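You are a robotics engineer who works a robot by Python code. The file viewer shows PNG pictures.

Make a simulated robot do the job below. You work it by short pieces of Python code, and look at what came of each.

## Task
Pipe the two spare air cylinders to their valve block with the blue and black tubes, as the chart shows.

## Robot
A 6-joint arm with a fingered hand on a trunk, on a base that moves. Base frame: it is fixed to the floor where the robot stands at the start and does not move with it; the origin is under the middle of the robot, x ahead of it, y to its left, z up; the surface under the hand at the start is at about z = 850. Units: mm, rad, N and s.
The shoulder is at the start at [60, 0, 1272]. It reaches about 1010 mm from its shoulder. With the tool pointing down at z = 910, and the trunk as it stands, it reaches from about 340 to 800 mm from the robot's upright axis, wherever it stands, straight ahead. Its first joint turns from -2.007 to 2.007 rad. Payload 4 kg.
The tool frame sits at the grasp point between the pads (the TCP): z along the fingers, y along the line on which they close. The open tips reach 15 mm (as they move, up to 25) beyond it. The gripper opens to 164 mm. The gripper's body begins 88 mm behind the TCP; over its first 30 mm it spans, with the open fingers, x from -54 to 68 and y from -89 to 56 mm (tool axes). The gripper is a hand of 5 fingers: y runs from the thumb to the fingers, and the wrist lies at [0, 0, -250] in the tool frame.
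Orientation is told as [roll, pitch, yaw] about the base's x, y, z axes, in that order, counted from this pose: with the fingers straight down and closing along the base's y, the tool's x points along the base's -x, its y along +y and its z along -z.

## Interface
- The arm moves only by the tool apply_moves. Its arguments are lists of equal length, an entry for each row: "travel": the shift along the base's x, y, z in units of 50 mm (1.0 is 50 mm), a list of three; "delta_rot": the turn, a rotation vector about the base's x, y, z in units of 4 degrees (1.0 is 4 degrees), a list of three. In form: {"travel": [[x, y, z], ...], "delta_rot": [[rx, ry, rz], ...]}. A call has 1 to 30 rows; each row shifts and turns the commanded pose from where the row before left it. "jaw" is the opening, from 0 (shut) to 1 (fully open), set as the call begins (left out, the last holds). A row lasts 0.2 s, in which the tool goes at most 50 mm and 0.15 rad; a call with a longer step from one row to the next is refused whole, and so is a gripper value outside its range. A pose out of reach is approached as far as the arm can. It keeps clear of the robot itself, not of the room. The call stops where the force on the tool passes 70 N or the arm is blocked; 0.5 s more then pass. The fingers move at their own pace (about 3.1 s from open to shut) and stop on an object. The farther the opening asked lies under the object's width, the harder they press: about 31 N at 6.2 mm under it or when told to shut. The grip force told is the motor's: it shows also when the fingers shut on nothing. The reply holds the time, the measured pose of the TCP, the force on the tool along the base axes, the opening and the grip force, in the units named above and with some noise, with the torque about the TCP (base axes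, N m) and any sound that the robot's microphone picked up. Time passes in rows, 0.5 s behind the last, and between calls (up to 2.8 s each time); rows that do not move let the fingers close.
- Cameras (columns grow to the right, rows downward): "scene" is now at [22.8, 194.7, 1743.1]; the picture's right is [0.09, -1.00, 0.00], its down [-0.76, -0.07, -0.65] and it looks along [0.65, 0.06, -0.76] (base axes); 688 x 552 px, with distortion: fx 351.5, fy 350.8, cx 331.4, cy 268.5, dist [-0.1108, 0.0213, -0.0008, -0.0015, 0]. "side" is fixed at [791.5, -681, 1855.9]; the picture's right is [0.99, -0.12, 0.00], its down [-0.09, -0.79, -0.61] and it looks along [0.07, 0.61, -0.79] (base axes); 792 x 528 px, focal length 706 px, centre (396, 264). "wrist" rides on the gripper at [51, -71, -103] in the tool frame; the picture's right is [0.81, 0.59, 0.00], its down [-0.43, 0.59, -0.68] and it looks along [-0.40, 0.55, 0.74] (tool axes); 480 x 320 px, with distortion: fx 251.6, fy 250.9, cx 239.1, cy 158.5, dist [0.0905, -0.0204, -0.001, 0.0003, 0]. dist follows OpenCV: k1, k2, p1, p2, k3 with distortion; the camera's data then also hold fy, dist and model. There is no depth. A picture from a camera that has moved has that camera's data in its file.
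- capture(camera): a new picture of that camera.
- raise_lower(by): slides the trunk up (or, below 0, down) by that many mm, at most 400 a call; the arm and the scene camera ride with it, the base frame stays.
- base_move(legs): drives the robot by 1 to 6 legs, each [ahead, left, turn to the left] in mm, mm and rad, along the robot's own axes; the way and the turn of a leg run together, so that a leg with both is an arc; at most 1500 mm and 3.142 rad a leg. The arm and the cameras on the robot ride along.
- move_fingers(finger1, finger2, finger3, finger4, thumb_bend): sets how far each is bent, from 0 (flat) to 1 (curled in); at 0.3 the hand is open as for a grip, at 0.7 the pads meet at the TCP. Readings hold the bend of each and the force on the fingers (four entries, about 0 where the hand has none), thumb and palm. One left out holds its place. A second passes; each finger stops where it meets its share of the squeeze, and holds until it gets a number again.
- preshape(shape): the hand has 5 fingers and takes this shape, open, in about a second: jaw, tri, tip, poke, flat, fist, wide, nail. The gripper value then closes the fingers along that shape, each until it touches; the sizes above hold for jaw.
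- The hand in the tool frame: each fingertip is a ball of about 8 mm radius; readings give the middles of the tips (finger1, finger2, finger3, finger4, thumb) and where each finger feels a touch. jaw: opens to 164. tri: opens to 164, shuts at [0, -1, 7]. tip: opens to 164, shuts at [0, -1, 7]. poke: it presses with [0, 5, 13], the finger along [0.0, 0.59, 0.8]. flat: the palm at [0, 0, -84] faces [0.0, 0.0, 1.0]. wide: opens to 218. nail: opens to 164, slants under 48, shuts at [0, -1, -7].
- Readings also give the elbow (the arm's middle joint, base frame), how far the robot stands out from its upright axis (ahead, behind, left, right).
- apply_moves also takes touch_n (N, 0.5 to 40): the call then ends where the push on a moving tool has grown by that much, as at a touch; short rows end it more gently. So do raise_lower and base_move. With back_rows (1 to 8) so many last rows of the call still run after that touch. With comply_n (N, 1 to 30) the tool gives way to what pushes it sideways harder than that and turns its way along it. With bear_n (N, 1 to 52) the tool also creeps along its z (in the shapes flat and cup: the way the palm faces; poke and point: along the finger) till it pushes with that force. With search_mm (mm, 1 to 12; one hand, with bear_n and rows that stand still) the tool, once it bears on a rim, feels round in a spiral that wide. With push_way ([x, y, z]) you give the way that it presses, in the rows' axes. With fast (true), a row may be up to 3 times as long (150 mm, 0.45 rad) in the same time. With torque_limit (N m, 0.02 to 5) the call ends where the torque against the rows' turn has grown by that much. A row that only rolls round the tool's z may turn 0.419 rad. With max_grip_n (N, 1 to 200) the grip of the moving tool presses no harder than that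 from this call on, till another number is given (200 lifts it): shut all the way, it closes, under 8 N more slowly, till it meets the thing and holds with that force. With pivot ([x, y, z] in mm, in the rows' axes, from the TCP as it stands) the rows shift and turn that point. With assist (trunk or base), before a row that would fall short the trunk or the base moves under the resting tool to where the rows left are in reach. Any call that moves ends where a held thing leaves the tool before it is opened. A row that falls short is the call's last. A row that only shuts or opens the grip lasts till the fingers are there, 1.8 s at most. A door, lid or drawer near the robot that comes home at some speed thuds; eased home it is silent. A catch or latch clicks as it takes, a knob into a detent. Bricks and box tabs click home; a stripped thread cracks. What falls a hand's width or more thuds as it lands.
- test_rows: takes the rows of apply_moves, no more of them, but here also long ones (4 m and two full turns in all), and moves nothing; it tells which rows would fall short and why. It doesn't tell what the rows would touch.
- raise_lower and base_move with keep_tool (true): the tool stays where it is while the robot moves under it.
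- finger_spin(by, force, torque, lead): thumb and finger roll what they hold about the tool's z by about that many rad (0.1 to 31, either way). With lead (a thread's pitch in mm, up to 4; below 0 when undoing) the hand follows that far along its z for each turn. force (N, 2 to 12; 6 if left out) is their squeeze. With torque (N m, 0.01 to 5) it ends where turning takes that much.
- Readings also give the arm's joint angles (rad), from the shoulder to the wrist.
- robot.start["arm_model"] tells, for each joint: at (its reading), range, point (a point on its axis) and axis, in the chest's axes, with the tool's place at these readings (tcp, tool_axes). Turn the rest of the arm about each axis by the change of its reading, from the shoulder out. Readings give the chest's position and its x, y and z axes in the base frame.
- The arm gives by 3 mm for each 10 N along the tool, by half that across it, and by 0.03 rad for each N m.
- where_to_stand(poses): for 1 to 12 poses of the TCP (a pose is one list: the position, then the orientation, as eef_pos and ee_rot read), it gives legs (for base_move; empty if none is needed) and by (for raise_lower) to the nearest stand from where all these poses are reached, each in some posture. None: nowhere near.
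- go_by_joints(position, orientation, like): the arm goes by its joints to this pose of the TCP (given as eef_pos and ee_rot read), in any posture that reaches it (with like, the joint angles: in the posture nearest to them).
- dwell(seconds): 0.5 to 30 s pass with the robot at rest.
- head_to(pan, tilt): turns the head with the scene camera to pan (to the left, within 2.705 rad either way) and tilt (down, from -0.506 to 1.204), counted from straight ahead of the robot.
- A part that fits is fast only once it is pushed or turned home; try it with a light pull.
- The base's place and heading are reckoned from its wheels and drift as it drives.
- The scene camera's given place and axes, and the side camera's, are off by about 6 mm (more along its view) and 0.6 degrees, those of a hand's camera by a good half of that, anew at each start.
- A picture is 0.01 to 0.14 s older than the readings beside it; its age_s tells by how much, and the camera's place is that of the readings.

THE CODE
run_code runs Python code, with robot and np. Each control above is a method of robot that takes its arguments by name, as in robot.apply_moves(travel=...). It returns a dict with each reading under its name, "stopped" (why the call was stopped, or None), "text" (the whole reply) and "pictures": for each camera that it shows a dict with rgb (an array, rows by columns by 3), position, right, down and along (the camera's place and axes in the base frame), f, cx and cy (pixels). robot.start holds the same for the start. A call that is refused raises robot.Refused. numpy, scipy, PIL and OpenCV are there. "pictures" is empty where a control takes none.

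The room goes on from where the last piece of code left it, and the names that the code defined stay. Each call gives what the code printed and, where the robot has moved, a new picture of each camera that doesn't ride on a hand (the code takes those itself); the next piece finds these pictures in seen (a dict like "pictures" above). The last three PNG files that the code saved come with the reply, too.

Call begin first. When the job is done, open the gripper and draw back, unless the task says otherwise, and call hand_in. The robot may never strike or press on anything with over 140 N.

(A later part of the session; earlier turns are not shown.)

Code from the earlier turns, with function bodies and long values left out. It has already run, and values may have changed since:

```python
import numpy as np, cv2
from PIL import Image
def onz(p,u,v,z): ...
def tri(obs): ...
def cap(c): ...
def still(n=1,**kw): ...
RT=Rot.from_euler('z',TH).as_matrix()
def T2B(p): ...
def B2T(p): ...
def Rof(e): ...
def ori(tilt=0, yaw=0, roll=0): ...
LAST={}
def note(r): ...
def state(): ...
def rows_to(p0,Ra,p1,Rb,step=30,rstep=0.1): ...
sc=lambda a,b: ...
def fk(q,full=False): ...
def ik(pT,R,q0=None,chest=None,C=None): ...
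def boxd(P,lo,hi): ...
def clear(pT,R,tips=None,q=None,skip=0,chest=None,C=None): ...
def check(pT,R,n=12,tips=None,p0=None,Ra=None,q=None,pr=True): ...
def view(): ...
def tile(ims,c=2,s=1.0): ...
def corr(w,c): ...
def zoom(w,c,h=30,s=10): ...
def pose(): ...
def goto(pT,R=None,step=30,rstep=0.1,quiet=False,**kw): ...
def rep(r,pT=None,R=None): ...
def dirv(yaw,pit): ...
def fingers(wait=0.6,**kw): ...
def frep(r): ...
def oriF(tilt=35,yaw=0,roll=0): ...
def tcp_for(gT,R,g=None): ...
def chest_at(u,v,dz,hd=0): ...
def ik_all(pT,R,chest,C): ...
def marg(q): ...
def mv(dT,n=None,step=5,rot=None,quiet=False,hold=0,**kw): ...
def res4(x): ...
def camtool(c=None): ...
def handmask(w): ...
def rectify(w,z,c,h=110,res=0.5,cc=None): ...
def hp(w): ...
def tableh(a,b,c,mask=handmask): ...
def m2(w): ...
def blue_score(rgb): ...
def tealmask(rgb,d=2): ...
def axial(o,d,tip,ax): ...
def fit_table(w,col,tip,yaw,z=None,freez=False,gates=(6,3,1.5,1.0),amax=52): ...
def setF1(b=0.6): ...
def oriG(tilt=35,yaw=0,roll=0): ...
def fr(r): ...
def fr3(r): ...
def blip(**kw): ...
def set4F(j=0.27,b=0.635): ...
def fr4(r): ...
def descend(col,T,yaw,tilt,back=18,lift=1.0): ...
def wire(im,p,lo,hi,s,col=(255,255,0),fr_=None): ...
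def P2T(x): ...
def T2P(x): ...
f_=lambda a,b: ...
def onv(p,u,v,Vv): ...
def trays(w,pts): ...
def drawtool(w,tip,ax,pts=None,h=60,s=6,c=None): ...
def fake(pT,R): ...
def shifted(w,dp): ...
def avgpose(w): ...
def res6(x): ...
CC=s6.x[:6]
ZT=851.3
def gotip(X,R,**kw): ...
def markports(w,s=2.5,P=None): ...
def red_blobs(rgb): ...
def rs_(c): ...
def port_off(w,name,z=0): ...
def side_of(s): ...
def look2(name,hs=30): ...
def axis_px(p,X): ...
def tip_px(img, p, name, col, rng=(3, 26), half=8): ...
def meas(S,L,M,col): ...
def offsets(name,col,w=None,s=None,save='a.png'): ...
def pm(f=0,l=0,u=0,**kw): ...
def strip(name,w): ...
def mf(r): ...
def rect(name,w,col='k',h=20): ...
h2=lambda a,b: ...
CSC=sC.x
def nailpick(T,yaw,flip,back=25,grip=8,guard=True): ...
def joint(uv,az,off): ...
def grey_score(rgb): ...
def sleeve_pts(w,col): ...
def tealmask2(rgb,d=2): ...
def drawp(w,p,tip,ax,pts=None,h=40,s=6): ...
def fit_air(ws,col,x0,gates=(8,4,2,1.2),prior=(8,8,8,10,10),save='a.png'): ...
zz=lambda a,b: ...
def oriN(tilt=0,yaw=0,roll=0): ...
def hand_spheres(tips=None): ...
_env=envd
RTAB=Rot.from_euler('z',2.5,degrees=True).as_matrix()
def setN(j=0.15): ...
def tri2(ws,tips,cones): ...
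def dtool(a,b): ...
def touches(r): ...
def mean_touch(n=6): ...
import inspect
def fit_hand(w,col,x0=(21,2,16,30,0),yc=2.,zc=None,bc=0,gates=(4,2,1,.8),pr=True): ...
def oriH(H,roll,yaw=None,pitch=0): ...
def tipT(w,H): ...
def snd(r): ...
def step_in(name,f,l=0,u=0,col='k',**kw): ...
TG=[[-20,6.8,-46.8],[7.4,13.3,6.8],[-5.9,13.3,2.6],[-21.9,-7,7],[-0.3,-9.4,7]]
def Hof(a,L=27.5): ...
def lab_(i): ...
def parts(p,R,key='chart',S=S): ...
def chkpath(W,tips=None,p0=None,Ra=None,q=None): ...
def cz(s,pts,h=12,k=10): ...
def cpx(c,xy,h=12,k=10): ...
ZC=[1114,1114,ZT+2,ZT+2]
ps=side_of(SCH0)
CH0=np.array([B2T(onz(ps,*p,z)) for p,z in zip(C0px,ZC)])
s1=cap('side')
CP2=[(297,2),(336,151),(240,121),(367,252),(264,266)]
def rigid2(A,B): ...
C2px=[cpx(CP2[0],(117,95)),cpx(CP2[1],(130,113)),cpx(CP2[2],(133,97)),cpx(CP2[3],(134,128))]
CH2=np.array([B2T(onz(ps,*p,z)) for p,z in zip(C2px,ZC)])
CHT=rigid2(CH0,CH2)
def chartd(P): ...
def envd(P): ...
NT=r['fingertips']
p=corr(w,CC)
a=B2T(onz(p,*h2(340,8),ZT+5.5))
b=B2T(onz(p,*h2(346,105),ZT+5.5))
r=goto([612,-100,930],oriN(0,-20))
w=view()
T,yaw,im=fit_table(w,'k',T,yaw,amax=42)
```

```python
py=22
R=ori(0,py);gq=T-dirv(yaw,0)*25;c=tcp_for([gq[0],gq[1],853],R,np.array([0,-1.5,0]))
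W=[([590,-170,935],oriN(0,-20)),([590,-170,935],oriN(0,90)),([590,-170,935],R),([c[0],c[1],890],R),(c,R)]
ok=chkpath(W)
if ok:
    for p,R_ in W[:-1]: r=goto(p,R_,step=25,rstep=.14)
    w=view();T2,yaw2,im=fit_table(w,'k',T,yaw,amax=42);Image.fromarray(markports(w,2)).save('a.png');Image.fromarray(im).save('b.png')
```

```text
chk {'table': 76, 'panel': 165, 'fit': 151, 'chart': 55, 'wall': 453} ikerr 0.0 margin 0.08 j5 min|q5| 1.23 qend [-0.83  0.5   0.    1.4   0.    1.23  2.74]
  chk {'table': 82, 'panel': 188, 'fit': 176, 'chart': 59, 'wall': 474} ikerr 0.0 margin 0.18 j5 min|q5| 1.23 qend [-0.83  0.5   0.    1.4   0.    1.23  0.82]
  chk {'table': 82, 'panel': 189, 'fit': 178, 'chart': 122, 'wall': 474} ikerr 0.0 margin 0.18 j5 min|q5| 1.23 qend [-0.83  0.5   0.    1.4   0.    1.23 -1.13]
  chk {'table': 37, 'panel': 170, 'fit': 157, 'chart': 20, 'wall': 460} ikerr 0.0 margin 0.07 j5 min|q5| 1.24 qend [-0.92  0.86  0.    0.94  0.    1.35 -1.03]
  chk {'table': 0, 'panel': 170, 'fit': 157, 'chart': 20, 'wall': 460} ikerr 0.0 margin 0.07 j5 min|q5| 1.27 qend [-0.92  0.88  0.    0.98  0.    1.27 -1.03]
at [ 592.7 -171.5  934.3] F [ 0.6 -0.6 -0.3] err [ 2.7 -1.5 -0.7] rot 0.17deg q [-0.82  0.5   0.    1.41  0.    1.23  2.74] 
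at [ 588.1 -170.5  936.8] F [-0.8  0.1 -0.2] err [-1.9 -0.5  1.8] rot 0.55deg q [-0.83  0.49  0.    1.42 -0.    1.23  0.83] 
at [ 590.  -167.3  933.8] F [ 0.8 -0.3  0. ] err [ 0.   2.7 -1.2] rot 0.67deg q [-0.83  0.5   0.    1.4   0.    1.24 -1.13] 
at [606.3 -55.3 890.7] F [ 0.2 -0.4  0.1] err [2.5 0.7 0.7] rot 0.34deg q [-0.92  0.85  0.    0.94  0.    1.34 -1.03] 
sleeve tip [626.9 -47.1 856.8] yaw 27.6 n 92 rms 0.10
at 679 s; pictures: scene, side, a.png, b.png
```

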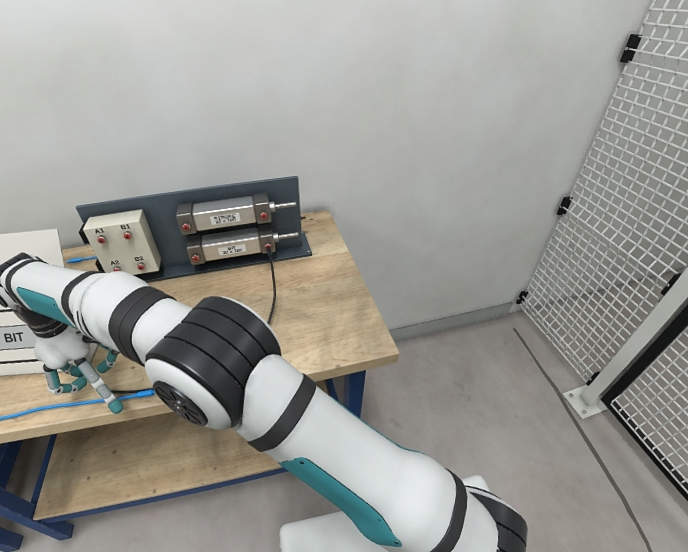

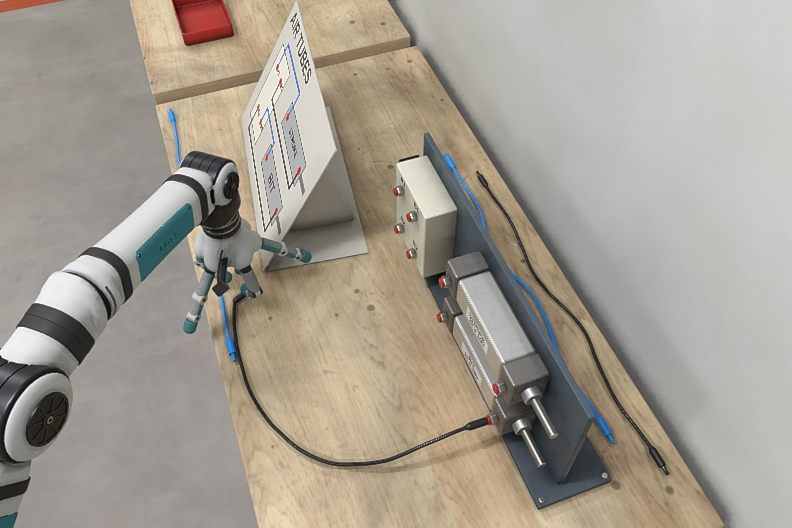

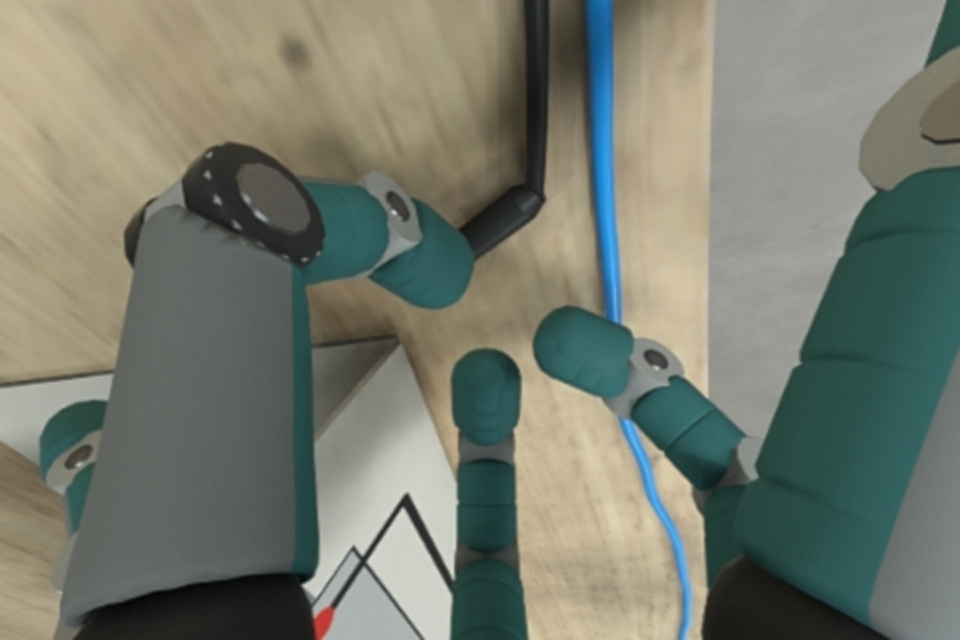

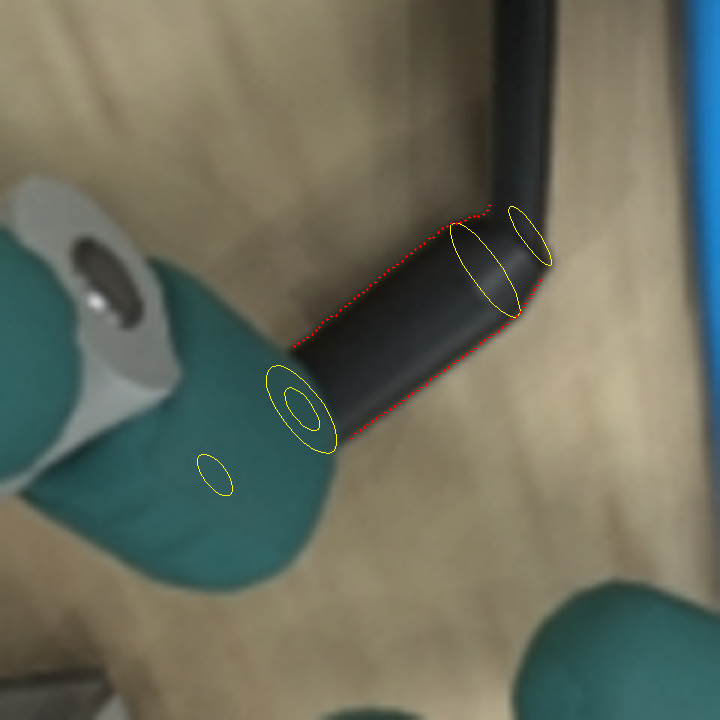

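```python
Tm=(T+T2)/2;gq=Tm-dirv(27.4,0)*25
r=nailpick(gq+dirv(py,0)*25,py,False)
w=view();Image.fromarray(markports(w,2)).save('a.png')
```

```text
at [601.4 -56.8 852.3] F [0.3 0.1 2.3] q [-0.92  0.86  0.    1.03  0.    1.25 -1.03] STOP stopped in row 14: the force on the tool changed by as much as was asked; the commanded pose now lies on the row's line, as far along as the tool got
open 8.5 grip 4.6 tips [[7.8, 11.6, -7.1], [-7.0, 11.1, -5.9], [0.7, -11.6, -6.6]] ff [0.1, 2.7, 3.5, 2.8, 5.3, 0.0] F [1.1 1.1 3. ] ['touch: [-, [6.0, 6.5, -6.2], [-6.0, 6.1, -6.2], [-103.8, -33.9, 3.4], [0.9, -7.0, -6.3]]']
at [599.3 -57.2 867.5] F [-0.6 -0.5  0.2] q [-0.92  0.84  0.    1.02  0.    1.28 -1.03] 
open 8.4 grip 7.9 tips [[7.6, 11.5, -7.3], [-7.0, 11.1, -5.9], [0.7, -11.6, -6.6]] ff [0.0, 4.2, 4.6, 0.0, 7.4, 0.1] F [-0.6 -0.5  0.2] ['touch: [-, [6.5, 6.7, -5.4], [-5.7, 4.8, -5.6], -, [0.0, -6.6, -5.9]]']
at 690 s; pictures: scene, side, a.png
```

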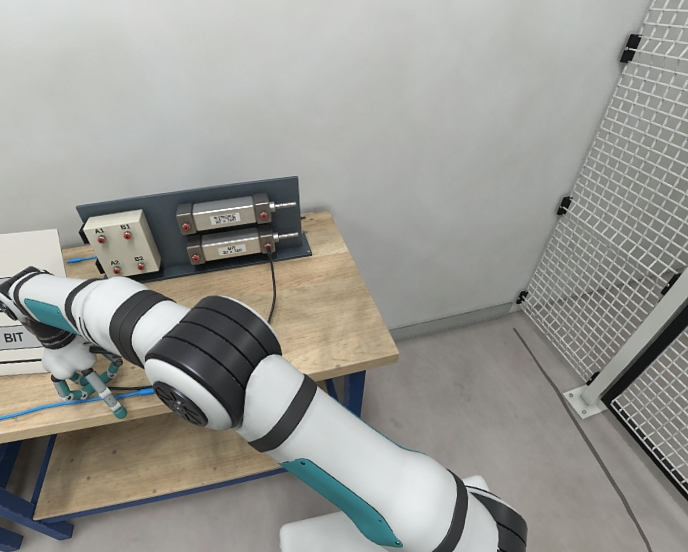

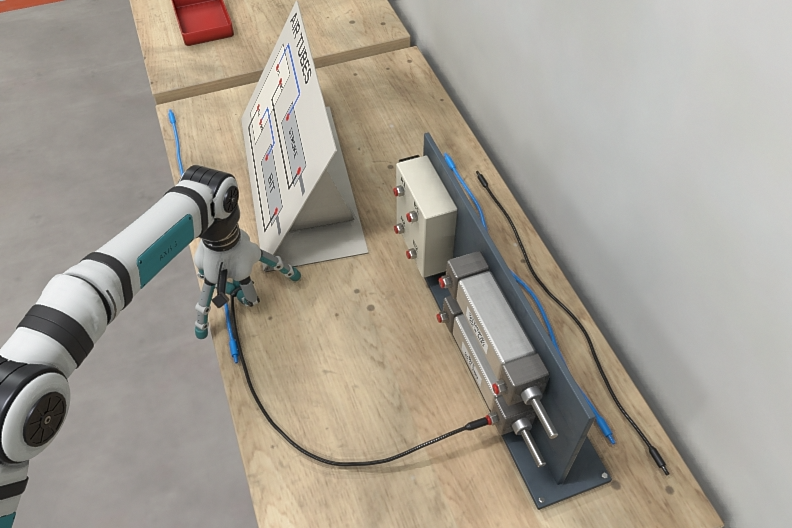

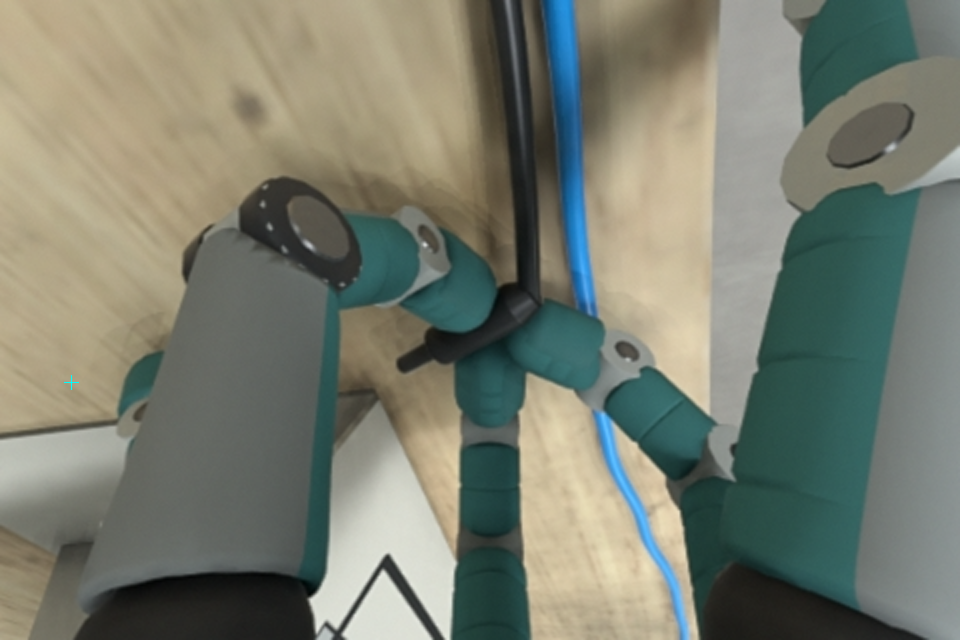

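```python
W=[([600,-110,900],ori(0,40)),([660,-170,930],ori(0,100)),([720,-170,940],ori(0,118))]
ok=chkpath(W);ims=[]
if ok:
    for p,R_ in W:
        r=goto(p,R_,step=15,rstep=.1);ims.append(cap('wrist'))
    fr3(r);tile(ims,3).save('a.png')
```

```text
chk {'table': 7, 'panel': 195, 'fit': 184, 'chart': 26, 'wall': 483} ikerr 0.0 margin 0.13 j5 min|q5| 1.25 qend [-0.88  0.69  0.    1.2   0.    1.25 -1.39]
  chk {'table': 38, 'panel': 147, 'fit': 137, 'chart': 34, 'wall': 429} ikerr 0.0 margin 0.11 j5 min|q5| 1.25 qend [-0.75  0.66  0.    1.17  0.    1.31 -2.57]
  chk {'table': 67, 'panel': 82, 'fit': 87, 'chart': 43, 'wall': 360} ikerr 0.0 margin -0.03 j5 min|q5| 1.32 qend [-0.69  0.83  0.    0.86  0.    1.45 -2.94]
at 690 s; pictures: none, as the robot has not moved
```

```python
W=[([600,-110,900],ori(0,40)),([660,-170,920],ori(0,100)),([700,-190,915],ori(0,115))]
ok=chkpath(W);ims=[]
if ok:
    for p,R_ in W:
        r=goto(p,R_,step=15,rstep=.1);ims.append(cap('wrist'))
    fr3(r);tile(ims,3).save('a.png')
```

```text
chk {'table': 7, 'panel': 195, 'fit': 184, 'chart': 26, 'wall': 483} ikerr 0.0 margin 0.13 j5 min|q5| 1.25 qend [-0.88  0.69  0.    1.2   0.    1.25 -1.39]
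  chk {'table': 37, 'panel': 147, 'fit': 136, 'chart': 35, 'wall': 429} ikerr 0.0 margin 0.13 j5 min|q5| 1.25 qend [-0.75  0.67  0.    1.19  0.    1.29 -2.57]
  chk {'table': 51, 'panel': 101, 'fit': 91, 'chart': 47, 'wall': 381} ikerr 0.0 margin 0.10 j5 min|q5| 1.29 qend [-0.68  0.73  0.    1.1   0.    1.31 -2.9 ]
at [ 600.7 -111.1  900.9] F [0.3 1.  0. ] err [ 0.7 -1.1  0.9] rot 0.40deg q [-0.88  0.68  0.    1.22 -0.    1.24 -1.39] 
at [ 660.7 -170.9  917.8] F [-0.4 -0.  -0.8] err [ 0.7 -0.9 -2.2] rot 0.48deg q [-0.75  0.66  0.    1.19 -0.    1.29 -2.58] 
at [ 701.3 -189.5  915.5] F [ 0.5 -0.1 -0.4] err [1.3 0.5 0.5] rot 0.25deg q [-0.68  0.72  0.    1.11  0.    1.31 -2.9 ] 
open 8.4 grip 8.0 tips [[7.6, 11.5, -7.3], [-7.0, 11.1, -5.9], [0.7, -11.6, -6.6]] ff [0.1, 4.2, 4.7, 0.0, 7.4, 0.0] F [ 0.5 -0.1 -0.4] ['touch: [-, [5.2, 5.7, -6.9], [-6.4, 6.3, -7.4], -, [-0.6, -6.4, -5.7]]']
at 695 s; pictures: scene, side, a.png
```

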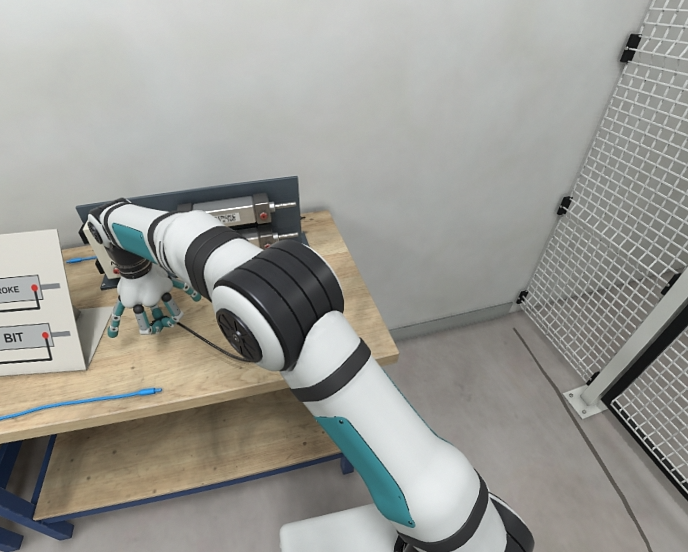

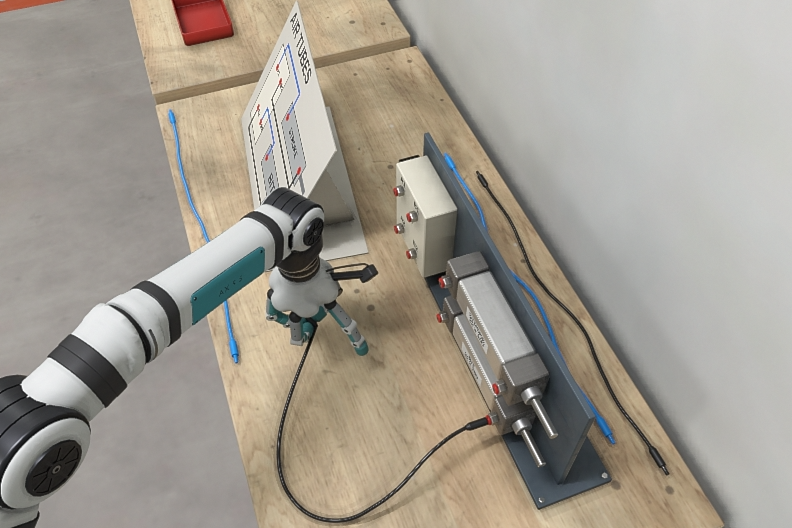

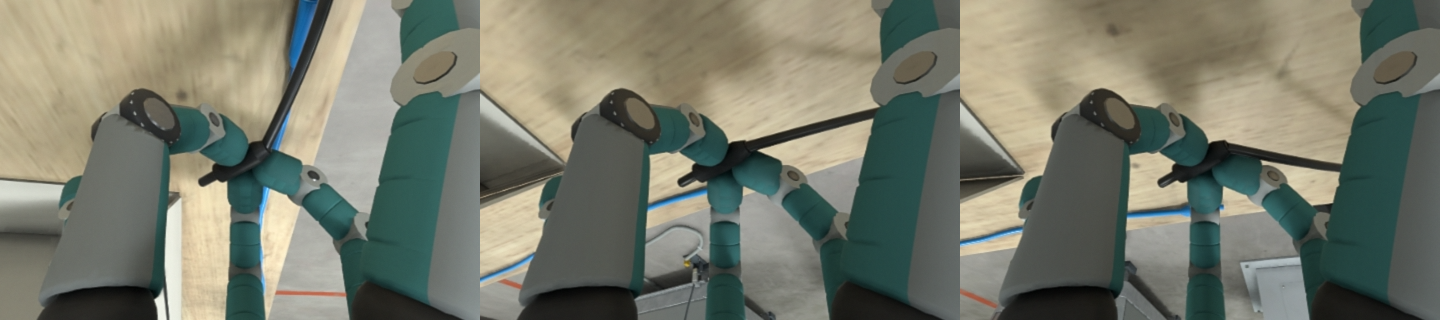

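```python
W=[([620,-120,900],ori(0,120)),([540,-70,885],ori(0,125)),([487,-32,864],ori(0,128))]
ok=chkpath(W);ims=[]
if ok:
    for p,R_ in W:
        r=goto(p,R_,step=10,rstep=.1,touch_n=3);ims.append(cap('wrist'))
        if r['stopped']: break
    fr3(r);tile(ims,3).save('a.png')
```

```text
chk {'table': 35, 'panel': 109, 'fit': 100, 'chart': 43, 'wall': 388} ikerr 0.0 margin 0.11 j6 min|q5| 1.26 qend [-0.85  0.7   0.    1.18  0.    1.26 -2.82]
  chk {'table': 20, 'panel': 179, 'fit': 165, 'chart': 65, 'wall': 466} ikerr 0.0 margin 0.16 j5 min|q5| 1.21 qend [-0.99  0.69  0.    1.24  0.    1.21 -2.76]
  chk {'table': -1, 'panel': 254, 'fit': 240, 'chart': 87, 'wall': 544} ikerr 0.0 margin 0.21 j5 min|q5| 1.18 qend [-1.09  0.72  0.    1.24  0.    1.18 -2.72]
at [ 617.6 -119.3  898.4] F [-0.2  0.7 -0.8] err [-2.4  0.7 -1.6] rot 0.26deg q [-0.84  0.7   0.    1.18  0.    1.26 -2.82] 
at [541.4 -69.8 889.2] F [-0.5 -0.2  0.5] err [1.4 0.2 4.2] rot 0.29deg q [-0.99  0.68  0.    1.24 -0.    1.22 -2.76] 
at [488.2 -35.7 867.3] F [-0.2 -1.1  2.9] err [ 1.2 -3.7  3.3] rot 0.30deg q [-1.09  0.7   0.    1.26 -0.    1.17 -2.72] STOP stopped in row 8: the force on the tool changed by as much as was asked; the commanded pose now lies on the row's line, as far along as the tool got
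open 8.5 grip 8.2 tips [[7.6, 11.5, -7.3], [-7.0, 11.1, -5.9], [0.7, -11.6, -6.6]] ff [0.0, 4.7, 5.0, 0.0, 8.2, 0.0] F [-0.2 -1.1  2.9] ['touch: [-, [5.8, 6.9, -6.6], [-5.6, 5.7, -7.1], -, [0.1, -6.6, -6.3]]']
at 708 s; pictures: scene, side, a.png
```

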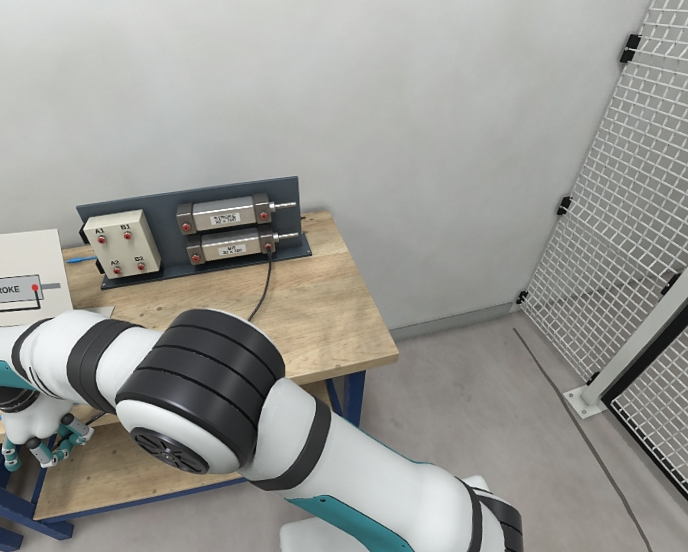

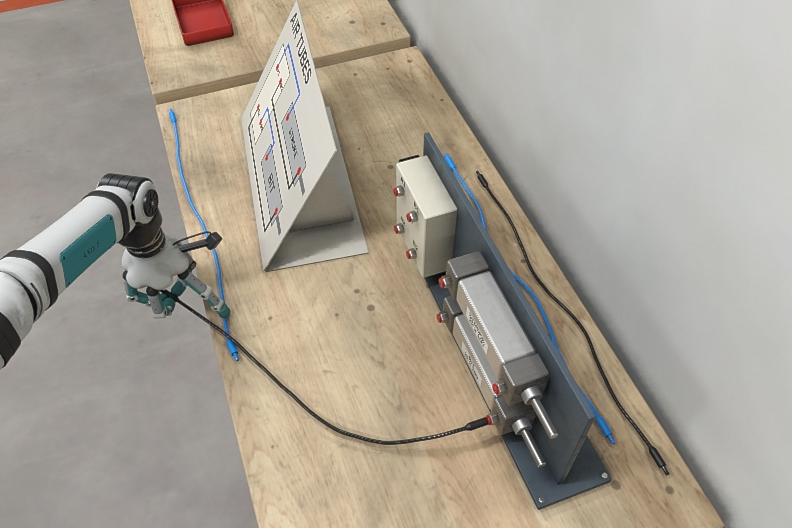

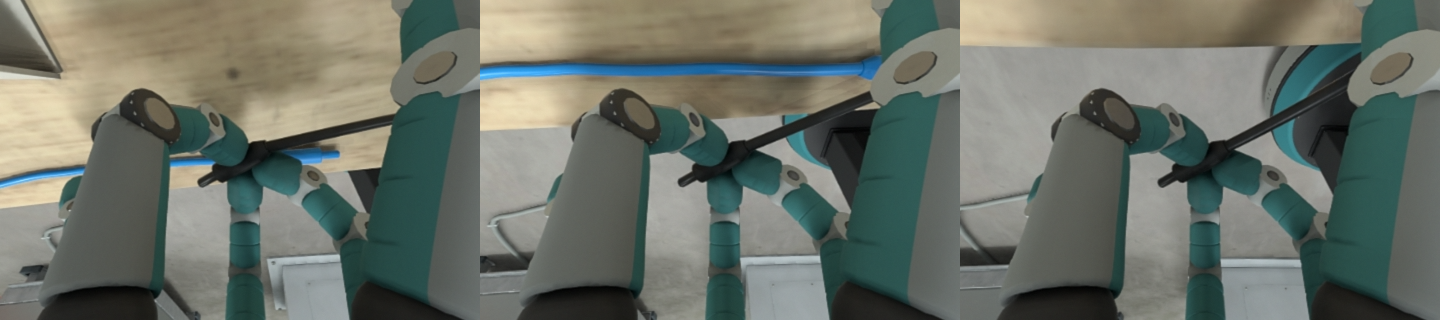

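```python
r=mv([0,0,3],quiet=True);r=note(still(8,jaw=.22));frep(r)
w1=view()
r=mv([0,0,30],step=8,touch_n=3);r=state();w2=view()
tile([w1,w2],2,1.5).save('a.png')
```

```text
bend [0.0, 0.66, 0.66, 0.0, 0.55] tips [[112.7, -35.9, -11.4], [14.9, 20.8, -7.5], [-15.5, 21.4, -7.3], [-112.3, -36.6, -11.0], [-0.4, -26.0, -6.7]] ff [0.1, 0.0, 0.0, 0.0, 0.1, 0.0] grip 0.0 open 36.0
at [486.4 -34.6 895.3] F [ 0.2 -0.6  0.5] q [-1.09  0.68  0.    1.22  0.    1.23 -2.72]
at 715 s; pictures: scene, side, a.png
```

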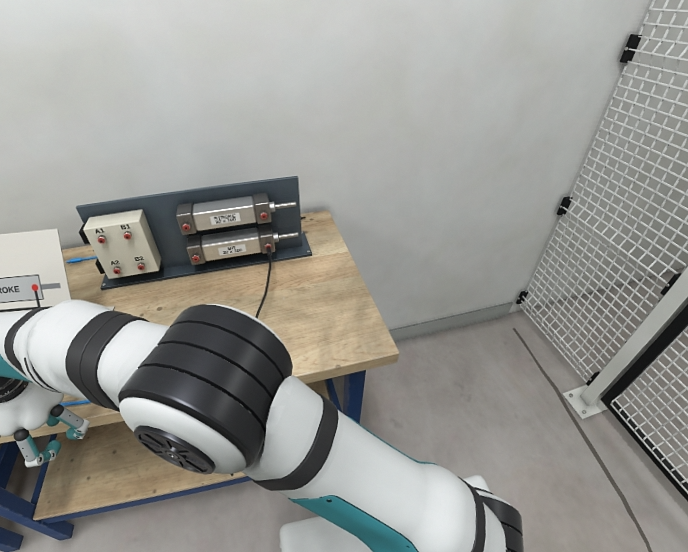

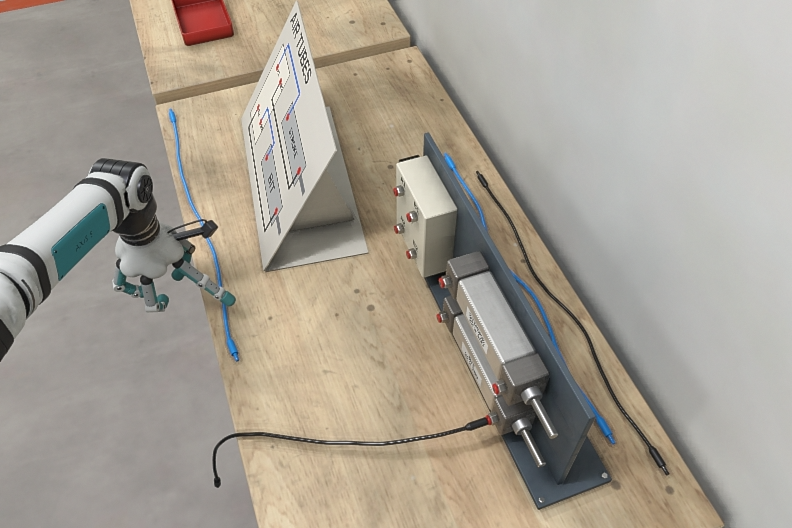

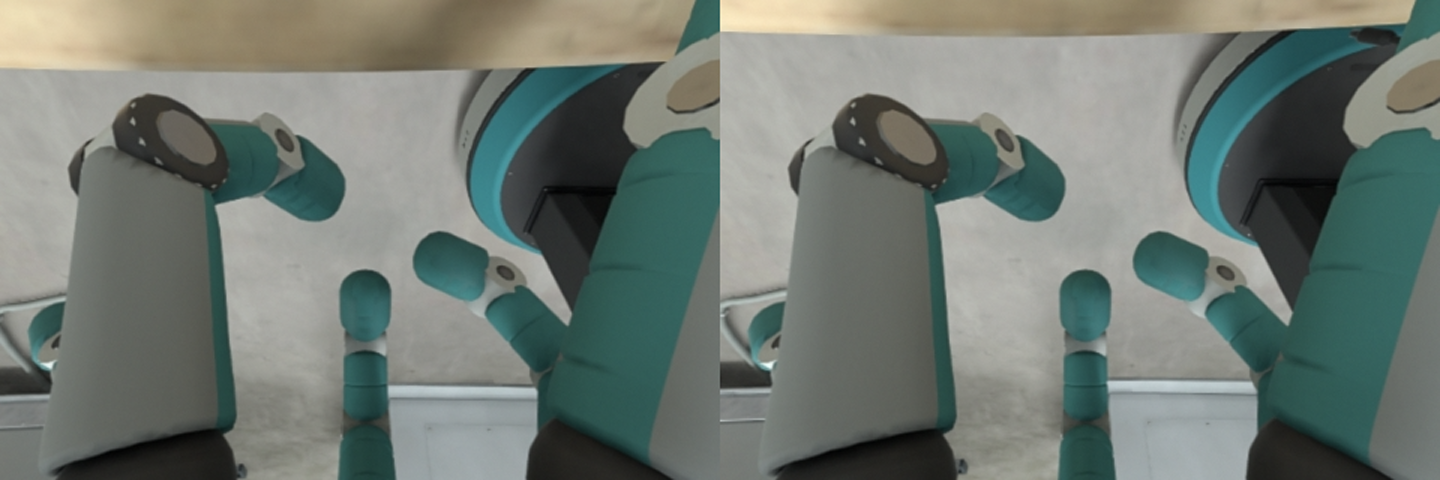

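```python
W=[([480,-60,940],ori(0,100)),([480,-60,940],oriN(0,170))]
W=[([480,-60,940],ori(0,60)),([480,-60,940],ori(0,-10))]
ok=chkpath(W)
if ok:
    for p,R_ in W: r=goto(p,R_,step=20,rstep=.14)
r=note(robot.head_to(pan=0.1,tilt=1.0))
s=cap('side');sc0=cap('scene');w=view()
Image.fromarray(cv2.resize(sc0['rgb'],None,fx=1.7,fy=1.7,interpolation=cv2.INTER_CUBIC)).save('a.png')
Image.fromarray(zoom(s,(230,465),50,7)).save('b.png')
Image.fromarray(markports(w,2)).save('c.png')
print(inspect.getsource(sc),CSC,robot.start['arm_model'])
```

```text
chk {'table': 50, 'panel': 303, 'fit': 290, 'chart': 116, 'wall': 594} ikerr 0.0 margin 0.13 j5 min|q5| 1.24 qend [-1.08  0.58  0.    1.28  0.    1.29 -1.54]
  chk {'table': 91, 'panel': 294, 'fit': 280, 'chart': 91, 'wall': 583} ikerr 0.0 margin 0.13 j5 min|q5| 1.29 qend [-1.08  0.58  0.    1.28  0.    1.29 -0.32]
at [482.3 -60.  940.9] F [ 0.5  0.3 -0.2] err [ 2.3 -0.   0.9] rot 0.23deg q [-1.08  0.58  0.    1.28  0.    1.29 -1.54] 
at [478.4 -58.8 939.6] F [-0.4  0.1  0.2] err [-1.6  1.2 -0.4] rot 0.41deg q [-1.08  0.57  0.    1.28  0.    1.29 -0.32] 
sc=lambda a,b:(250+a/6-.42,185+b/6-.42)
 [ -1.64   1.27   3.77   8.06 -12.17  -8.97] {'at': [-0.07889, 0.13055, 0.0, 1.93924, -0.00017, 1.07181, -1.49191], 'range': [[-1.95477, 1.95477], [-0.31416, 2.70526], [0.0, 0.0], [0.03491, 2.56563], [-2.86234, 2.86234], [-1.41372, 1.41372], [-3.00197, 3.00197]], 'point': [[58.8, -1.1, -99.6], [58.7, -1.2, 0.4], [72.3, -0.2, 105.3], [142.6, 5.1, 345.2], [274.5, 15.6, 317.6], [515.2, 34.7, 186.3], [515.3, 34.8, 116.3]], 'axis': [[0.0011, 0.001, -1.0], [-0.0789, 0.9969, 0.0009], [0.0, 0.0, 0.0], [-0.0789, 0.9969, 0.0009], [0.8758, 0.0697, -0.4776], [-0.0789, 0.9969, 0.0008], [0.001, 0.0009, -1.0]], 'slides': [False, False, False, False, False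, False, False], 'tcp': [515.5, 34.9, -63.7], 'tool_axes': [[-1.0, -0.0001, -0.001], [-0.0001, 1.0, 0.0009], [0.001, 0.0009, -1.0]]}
at 721 s; pictures: scene, side, a.png, b.png, c.png
```

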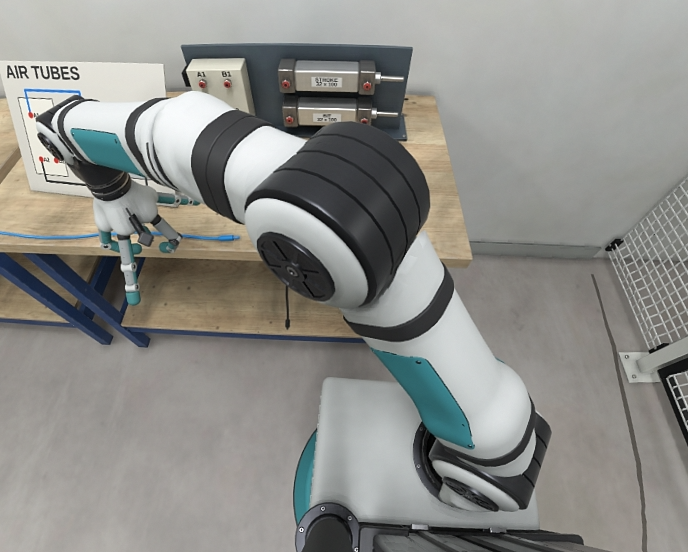

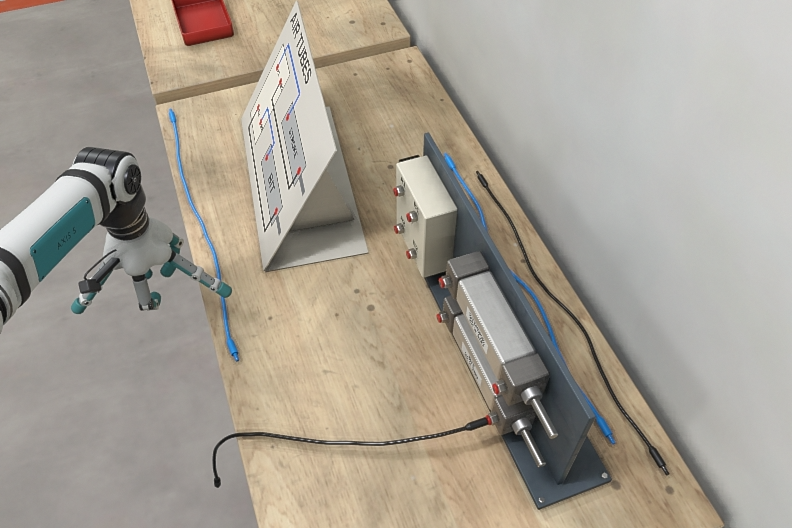

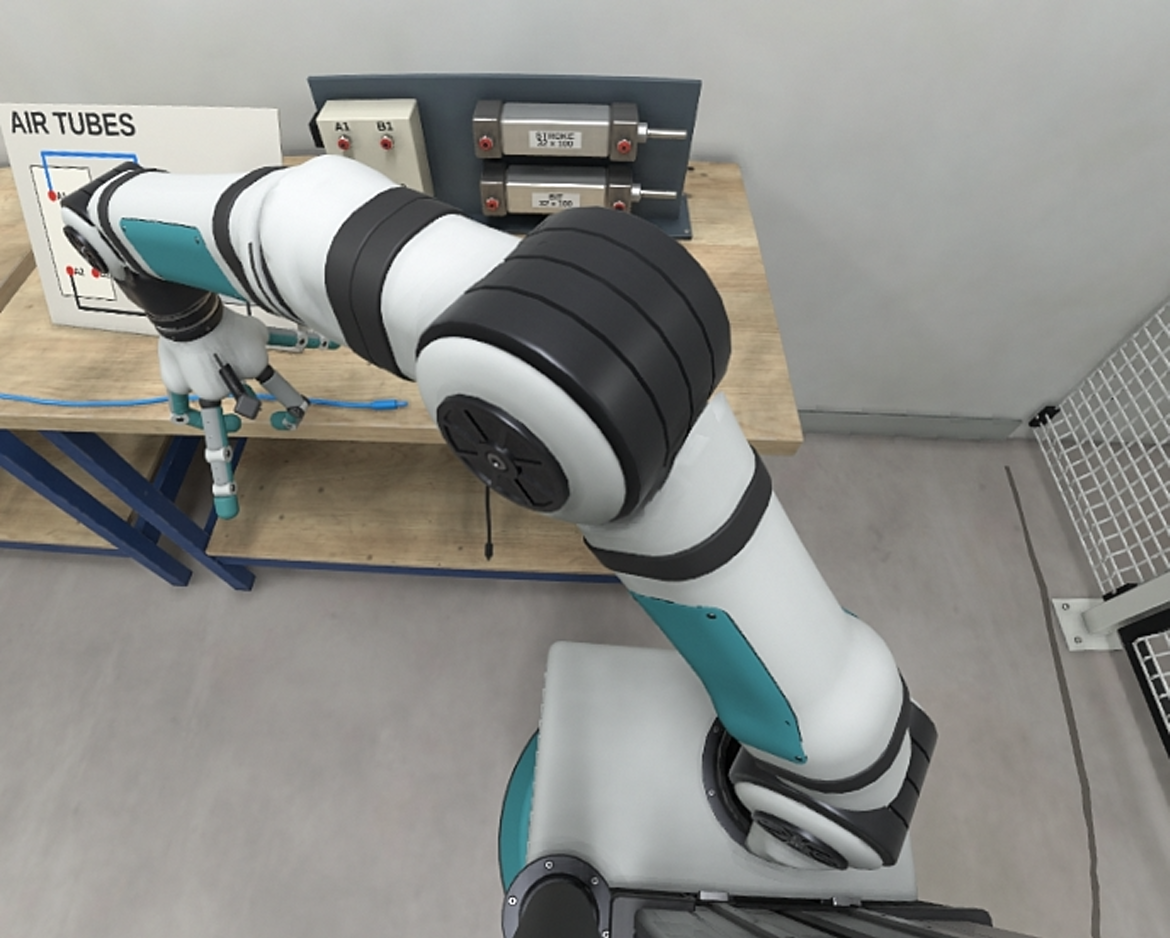

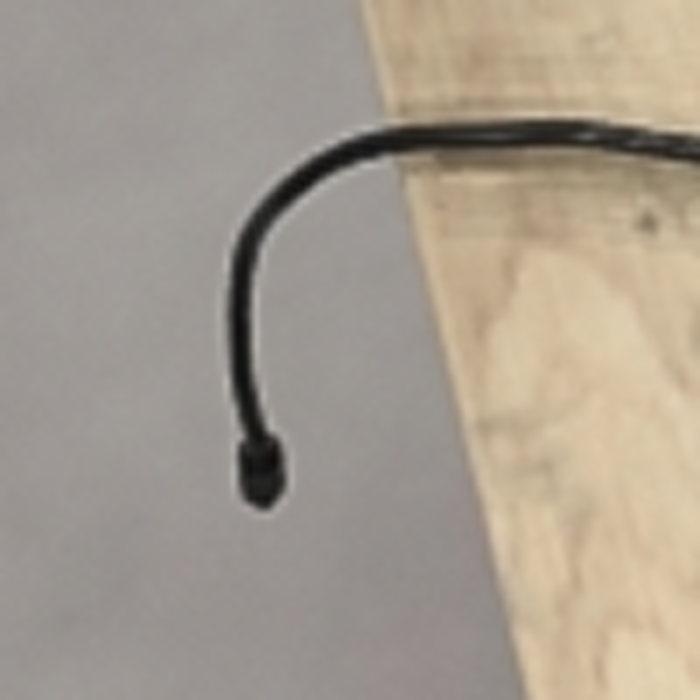

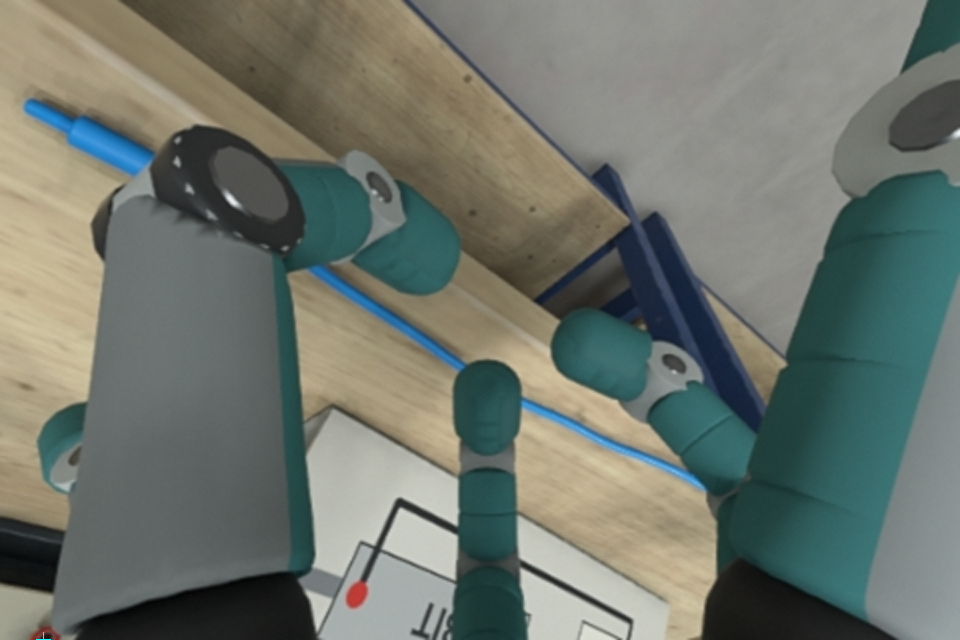

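```python
pc=corr(sc0,CSC);ps=side_of(s)
Xt,e=tri([(pc,286.8,328.3),(ps,217.4,486.6)]);Xj,e2=tri([(pc,286.8,318.2),(ps,216.6,477)])
print(B2T(Xt),e,B2T(Xj),e2,np.linalg.norm(Xt-Xj))
for uv in((237.5,433),(300,437),(400,442)): print(B2T(onz(ps,*uv,ZT+3)))
Image.fromarray(zoom(sc0,(287,310),30,10)).save('a.png')
```

```text
[ 476.44 -275.84  606.54] [0.44, 0.44] [ 484.09 -279.27  653.99] [0.78, 0.78] 48.17858991052495
[ 552.26 -309.72  854.3 ]
[ 641.26 -345.45  854.3 ]
[ 782.84 -399.88  854.3 ]
at 721 s; pictures: a.png
```

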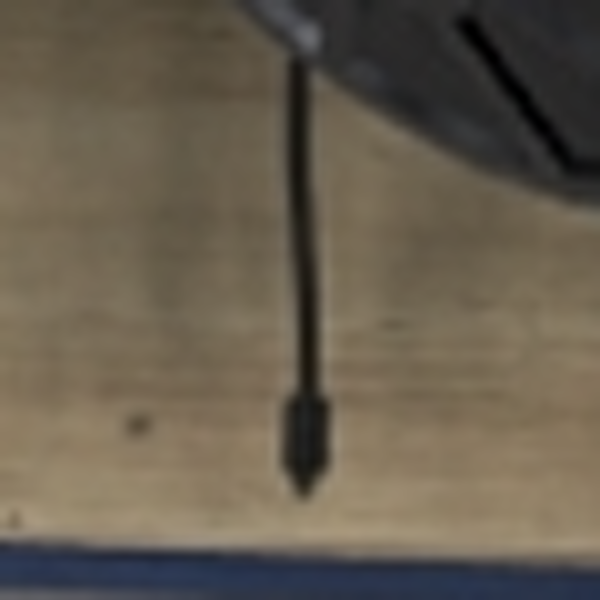

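```python
def oriD(d,psi,a):
    # tool orientation (base frame) that holds a sleeve of direction d (T frame) at angle a, coming in along azimuth psi
    d=np.array(d,float);d/=np.linalg.norm(d);h=dirv(psi,0);h=h-d*(h@d);h/=np.linalg.norm(h);a=np.radians(a)
    z=d*np.sin(a)+h*np.cos(a);x=d*np.cos(a)-h*np.sin(a);return RT@np.c_[x,np.cross(z,x),z]
dH=B2T(Xt-Xj);dH/=np.linalg.norm(dH);TH_=B2T(Xt)
gH=TH_-dH*28
for (bu,bv,dz) in((126,-609,-280),(126,-609,-100),(126,-609,-450),(0,-609,-280),(-100,-609,-300),(-100,-609,-450),(0,-750,-350)):
    ch,C=chest_at(bu,bv,dz)
    for psi in(0,30,60,90):
        R=oriD(dH,psi,30);p=tcp_for(gH,R,np.array([0,1,0.]))
        qs=[q for q in ik_all(p,R,ch,C) if marg(q)>0.03]
        if qs: print(bu,bv,dz,psi,[(q.round(2).tolist(),clear(p,R,TG,q,chest=ch,C=C)['table']) for q in qs])
```

```text
126 -609 -280 0 [([-1.26, 0.85, 0.0, 2.27, -1.93, 0.88, 1.65], 126), ([-1.26, 0.85, 0.0, 2.27, 1.21, -0.88, -1.49], 126)]
126 -609 -280 30 [([-1.02, 0.9, 0.0, 2.46, 0.35, -1.16, -1.3], 123), ([-1.02, 0.9, 0.0, 2.46, -2.8, 1.16, 1.84], 123)]
126 -609 -280 60 [([-0.57, 0.96, 0.0, 2.43, -0.52, -1.25, -1.51], 81), ([-0.57, 0.96, 0.0, 2.43, 2.62, 1.25, 1.63], 81)]
126 -609 -280 90 [([-0.33, 1.01, 0.0, 2.2, -1.29, -1.14, -1.46], -7), ([-0.33, 1.01, 0.0, 2.2, 1.85, 1.14, 1.68], -7)]
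126 -609 -100 0 [([-1.26, 1.39, 0.0, 1.89, 1.1, -0.95, -1.32], 126), ([-1.26, 1.39, 0.0, 1.89, -2.04, 0.95, 1.83], 126)]
126 -609 -100 30 [([-1.02, 1.47, 0.0, 2.04, 0.33, -1.29, -1.26], 123), ([-1.02, 1.47, 0.0, 2.04, -2.81, 1.29, 1.89], 123)]
126 -609 -100 60 [([-0.57, 1.52, 0.0, 1.98, -0.5, -1.35, -1.57], 72), ([-0.57, 1.52, 0.0, 1.98, 2.64, 1.35, 1.58], 72)]
126 -609 -100 90 [([-0.33, 1.53, 0.0, 1.76, -1.25, -1.17, -1.55], -15), ([-0.33, 1.53, 0.0, 1.76, 1.89, 1.17, 1.59], -15)]
126 -609 -450 0 [([-1.26, 0.3, 0.0, 2.44, -1.58, 0.81, 1.13], 126), ([-1.26, 0.3, 0.0, 2.44, 1.56, -0.81, -2.01], 126)]
126 -609 -450 90 [([-0.33, 0.46, 0.0, 2.42, -1.45, -1.08, -1.1], 12), ([-0.33, 0.46, 0.0, 2.42, 1.69, 1.08, 2.04], 12)]
0 -609 -280 0 [([-0.95, 0.88, 0.0, 2.12, -2.15, 0.81, 1.51], 126), ([-0.95, 0.88, 0.0, 2.12, 0.99, -0.81, -1.63], 126)]
0 -609 -280 30 [([-0.69, 0.89, 0.0, 2.26, 0.06, -0.96, -1.4], 123)]
0 -609 -280 60 [([-0.38, 0.96, 0.0, 2.16, -0.78, -1.02, -1.35], 100), ([-0.38, 0.96, 0.0, 2.16, 2.36, 1.02, 1.8], 100)]
0 -609 -280 90 [([-0.24, 1.07, 0.0, 1.85, -1.52, -1.1, -1.15], 10), ([-0.24, 1.07, 0.0, 1.85, 1.62, 1.1, 1.99], 10)]
-100 -609 -300 0 [([-0.77, 0.89, 0.0, 1.94, -2.2, 0.68, 1.34], 126), ([-0.77, 0.89, 0.0, 1.94, 0.95, -0.68, -1.8], 126)]
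-100 -609 -300 30 [([-0.54, 0.88, 0.0, 2.06, -0.11, -0.75, -1.37], 123)]
-100 -609 -300 60 [([-0.3, 0.97, 0.0, 1.91, -1.0, -0.88, -1.11], 102), ([-0.3, 0.97, 0.0, 1.91, 2.14, 0.88, 2.03], 102)]
-100 -609 -300 90 [([-0.2, 1.14, 0.0, 1.55, -1.68, -1.12, -0.88], 22), ([-0.2, 1.13, 0.0, 1.55, 1.46, 1.12, 2.26], 22)]
-100 -609 -450 0 [([-0.77, 0.51, 0.0, 2.06, -1.86, 0.56, 0.94], 126), ([-0.77, 0.52, 0.0, 2.06, 1.28, -0.56, -2.21], 126)]
-100 -609 -450 30 [([-0.54, 0.47, 0.0, 2.19, -0.16, -0.48, -1.31], 123)]
-100 -609 -450 60 [([-0.3, 0.58, 0.0, 2.06, -1.2, -0.77, -0.82], 102), ([-0.3, 0.58, 0.0, 2.06, 1.94, 0.77, 2.32], 102)]
-100 -609 -450 90 [([-0.2, 0.79, 0.0, 1.71, -1.76, -1.15, -0.68], 26), ([-0.2, 0.79, 0.0, 1.71, 1.38, 1.15, 2.46], 26)]
0 -750 -350 0 [([-1.11, 0.84, 0.0, 1.81, -1.63, 0.74, 1.01], 126), ([-1.11, 0.84, 0.0, 1.81, 1.51, -0.74, -2.13], 126)]
0 -750 -350 30 [([-0.94, 0.77, 0.0, 2.05, 0.43, -0.65, -1.56], 123), ([-0.94, 0.77, 0.0, 2.06, -2.71, 0.65, 1.58], 123)]
0 -750 -350 60 [([-0.69, 0.81, 0.0, 2.04, -0.57, -0.79, -1.19], 102), ([-0.69, 0.81, 0.0, 2.04, 2.57, 0.79, 1.95], 102)]
0 -750 -350 90 [([-0.51, 0.95, 0.0, 1.79, -1.36, -0.99, -0.95], 17), ([-0.51, 0.95, 0.0, 1.79, 1.78, 0.99, 2.19], 17)]
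at 721 s; pictures: none, as the robot has not moved
```

```python
r=mv([0,-40,20],step=20,quiet=True)
r=setN(.17)
print([B2T(onz(pc,*uv,893)).round(0) for uv in((325,378),(310,520),(410,381))])
def qpose(q,chest=None,C=None):
    if chest is None: chest=np.array(LAST['chest position']);C=np.array(LAST['chest axes']).T
    p,R=fk(q);return B2T(C@p+chest),C@R
def jway(qs,n=10):
    W=[]
    for a,b in zip(qs[:-1],qs[1:]):
        a=np.array(a,float);b=np.array(b,float);m=int(np.ceil(abs(b-a).max()/.25))
        W+=[qpose(a+(b-a)*s) for s in np.linspace(0,1,m+1)[1:]]
    return W
def chkw(W,tips=None):
    p0=B2T(LAST['eef_pos']);Ra=Rof(LAST['ee_rot']);q=LAST['joint angles'];M={};em=0;mg=9;q5=9
    for p,R in W:
        m,e,g_,qs=check(p,R,n=4,tips=tips,p0=p0,Ra=Ra,q=q,pr=False);p0,Ra,q=np.array(p,float),R,qs[-1]
        for k,v in m.items():M[k]=min(M.get(k,999),v)
        em=max(em,e);mg=min(mg,g_);q5=min(q5,abs(qs[:,5]).min())
    print('way',M,'ikerr %.1f margin %.2f min|q5| %.2f'%(em,mg,q5),'qend',q.round(2));return em<1 and mg>.02 and min(M.values())>5
def rowsw(W,step=25,rstep=.12):
    p0,Ra=pose();TR=[];DR=[]
    for p,R in W:
        tr,dr=rows_to(T2B(p0),Ra,T2B(p),R,step,rstep);TR+=list(tr);DR+=list(dr);p0,Ra=p,R
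    return TR,DR
def runw(W,step=25,rstep=.12,**kw):
    TR,DR=rowsw(W,step,rstep)
    for i in range(0,len(TR),30):
        r=note(robot.apply_moves(travel=TR[i:i+30],delta_rot=DR[i:i+30],**kw))
        if r['stopped']: break
    rep(r,*W[-1]);return r
def testw(W):
    TR,DR=rowsw(W,2000,3);r=robot.test_rows(travel=TR,delta_rot=DR);print(r['text'] if isinstance(r,dict) else r)
psi=68;Rg=oriD(dH,psi,30);pg=tcp_for(gH,Rg,np.array([0,1,0.]));pre=pg-B2T(Rg[:,2])*60
qg=ik(pre,Rg,[-.5,1,0,2.4,2.4,1.2,1.6])[0];print(qg)
q1=[-.55,.25,0,1.9,.8,1.0,.6];q2=[-.35,.45,0,2.2,1.7,1.1,1.4]
W=jway([LAST['joint angles'],q1,q2,qg]);print([w_[0].round(0).tolist() for w_ in W]);chkw(W);testw(W+[(pg,Rg)])
```

```text
bend [0.91, 0.7, 0.69, 0.48, 0.55] tips [[-19.8, 6.3, -28.0], [11.8, 17.1, -7.8], [-12.5, 17.8, -7.3], [-48.1, -15.6, 12.2], [-0.2, -21.2, -7.3]] ff [0.0, 0.0, 0.0, 0.0, 0.1, 0.1] grip 0.1 open 25.9
[array([ 283., -395.,  893.]), array([  87., -393.,  893.]), array([ 288., -529.,  893.])]
[-0.32  0.89  0.    2.51  2.26  1.22  1.55]
[[490.0, -130.0, 948.0], [503.0, -157.0, 941.0], [522.0, -182.0, 939.0], [546.0, -211.0, 939.0], [537.0, -210.0, 917.0], [538.0, -211.0, 901.0], [550.0, -218.0, 886.0], [571.0, -234.0, 869.0], [545.0, -255.0, 795.0], [511.0, -286.0, 726.0], [467.0, -328.0, 663.0]]
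way {'table': -32, 'panel': 230, 'fit': 225, 'chart': 168, 'wall': 508} ikerr 0.0 margin 0.05 min|q5| 1.00 qend [-0.32  0.89  0.    2.51  2.26  1.22  1.55]
every row is in reach
fingertips at the last pose, as now bent (base frame): [[524.0, -193.0, 664.0], [507.0, -188.0, 629.0], [513.0, -176.0, 650.0], [556.0, -149.0, 665.0], [548.0, -189.0, 632.0]]
at 735 s; pictures: scene, side
```

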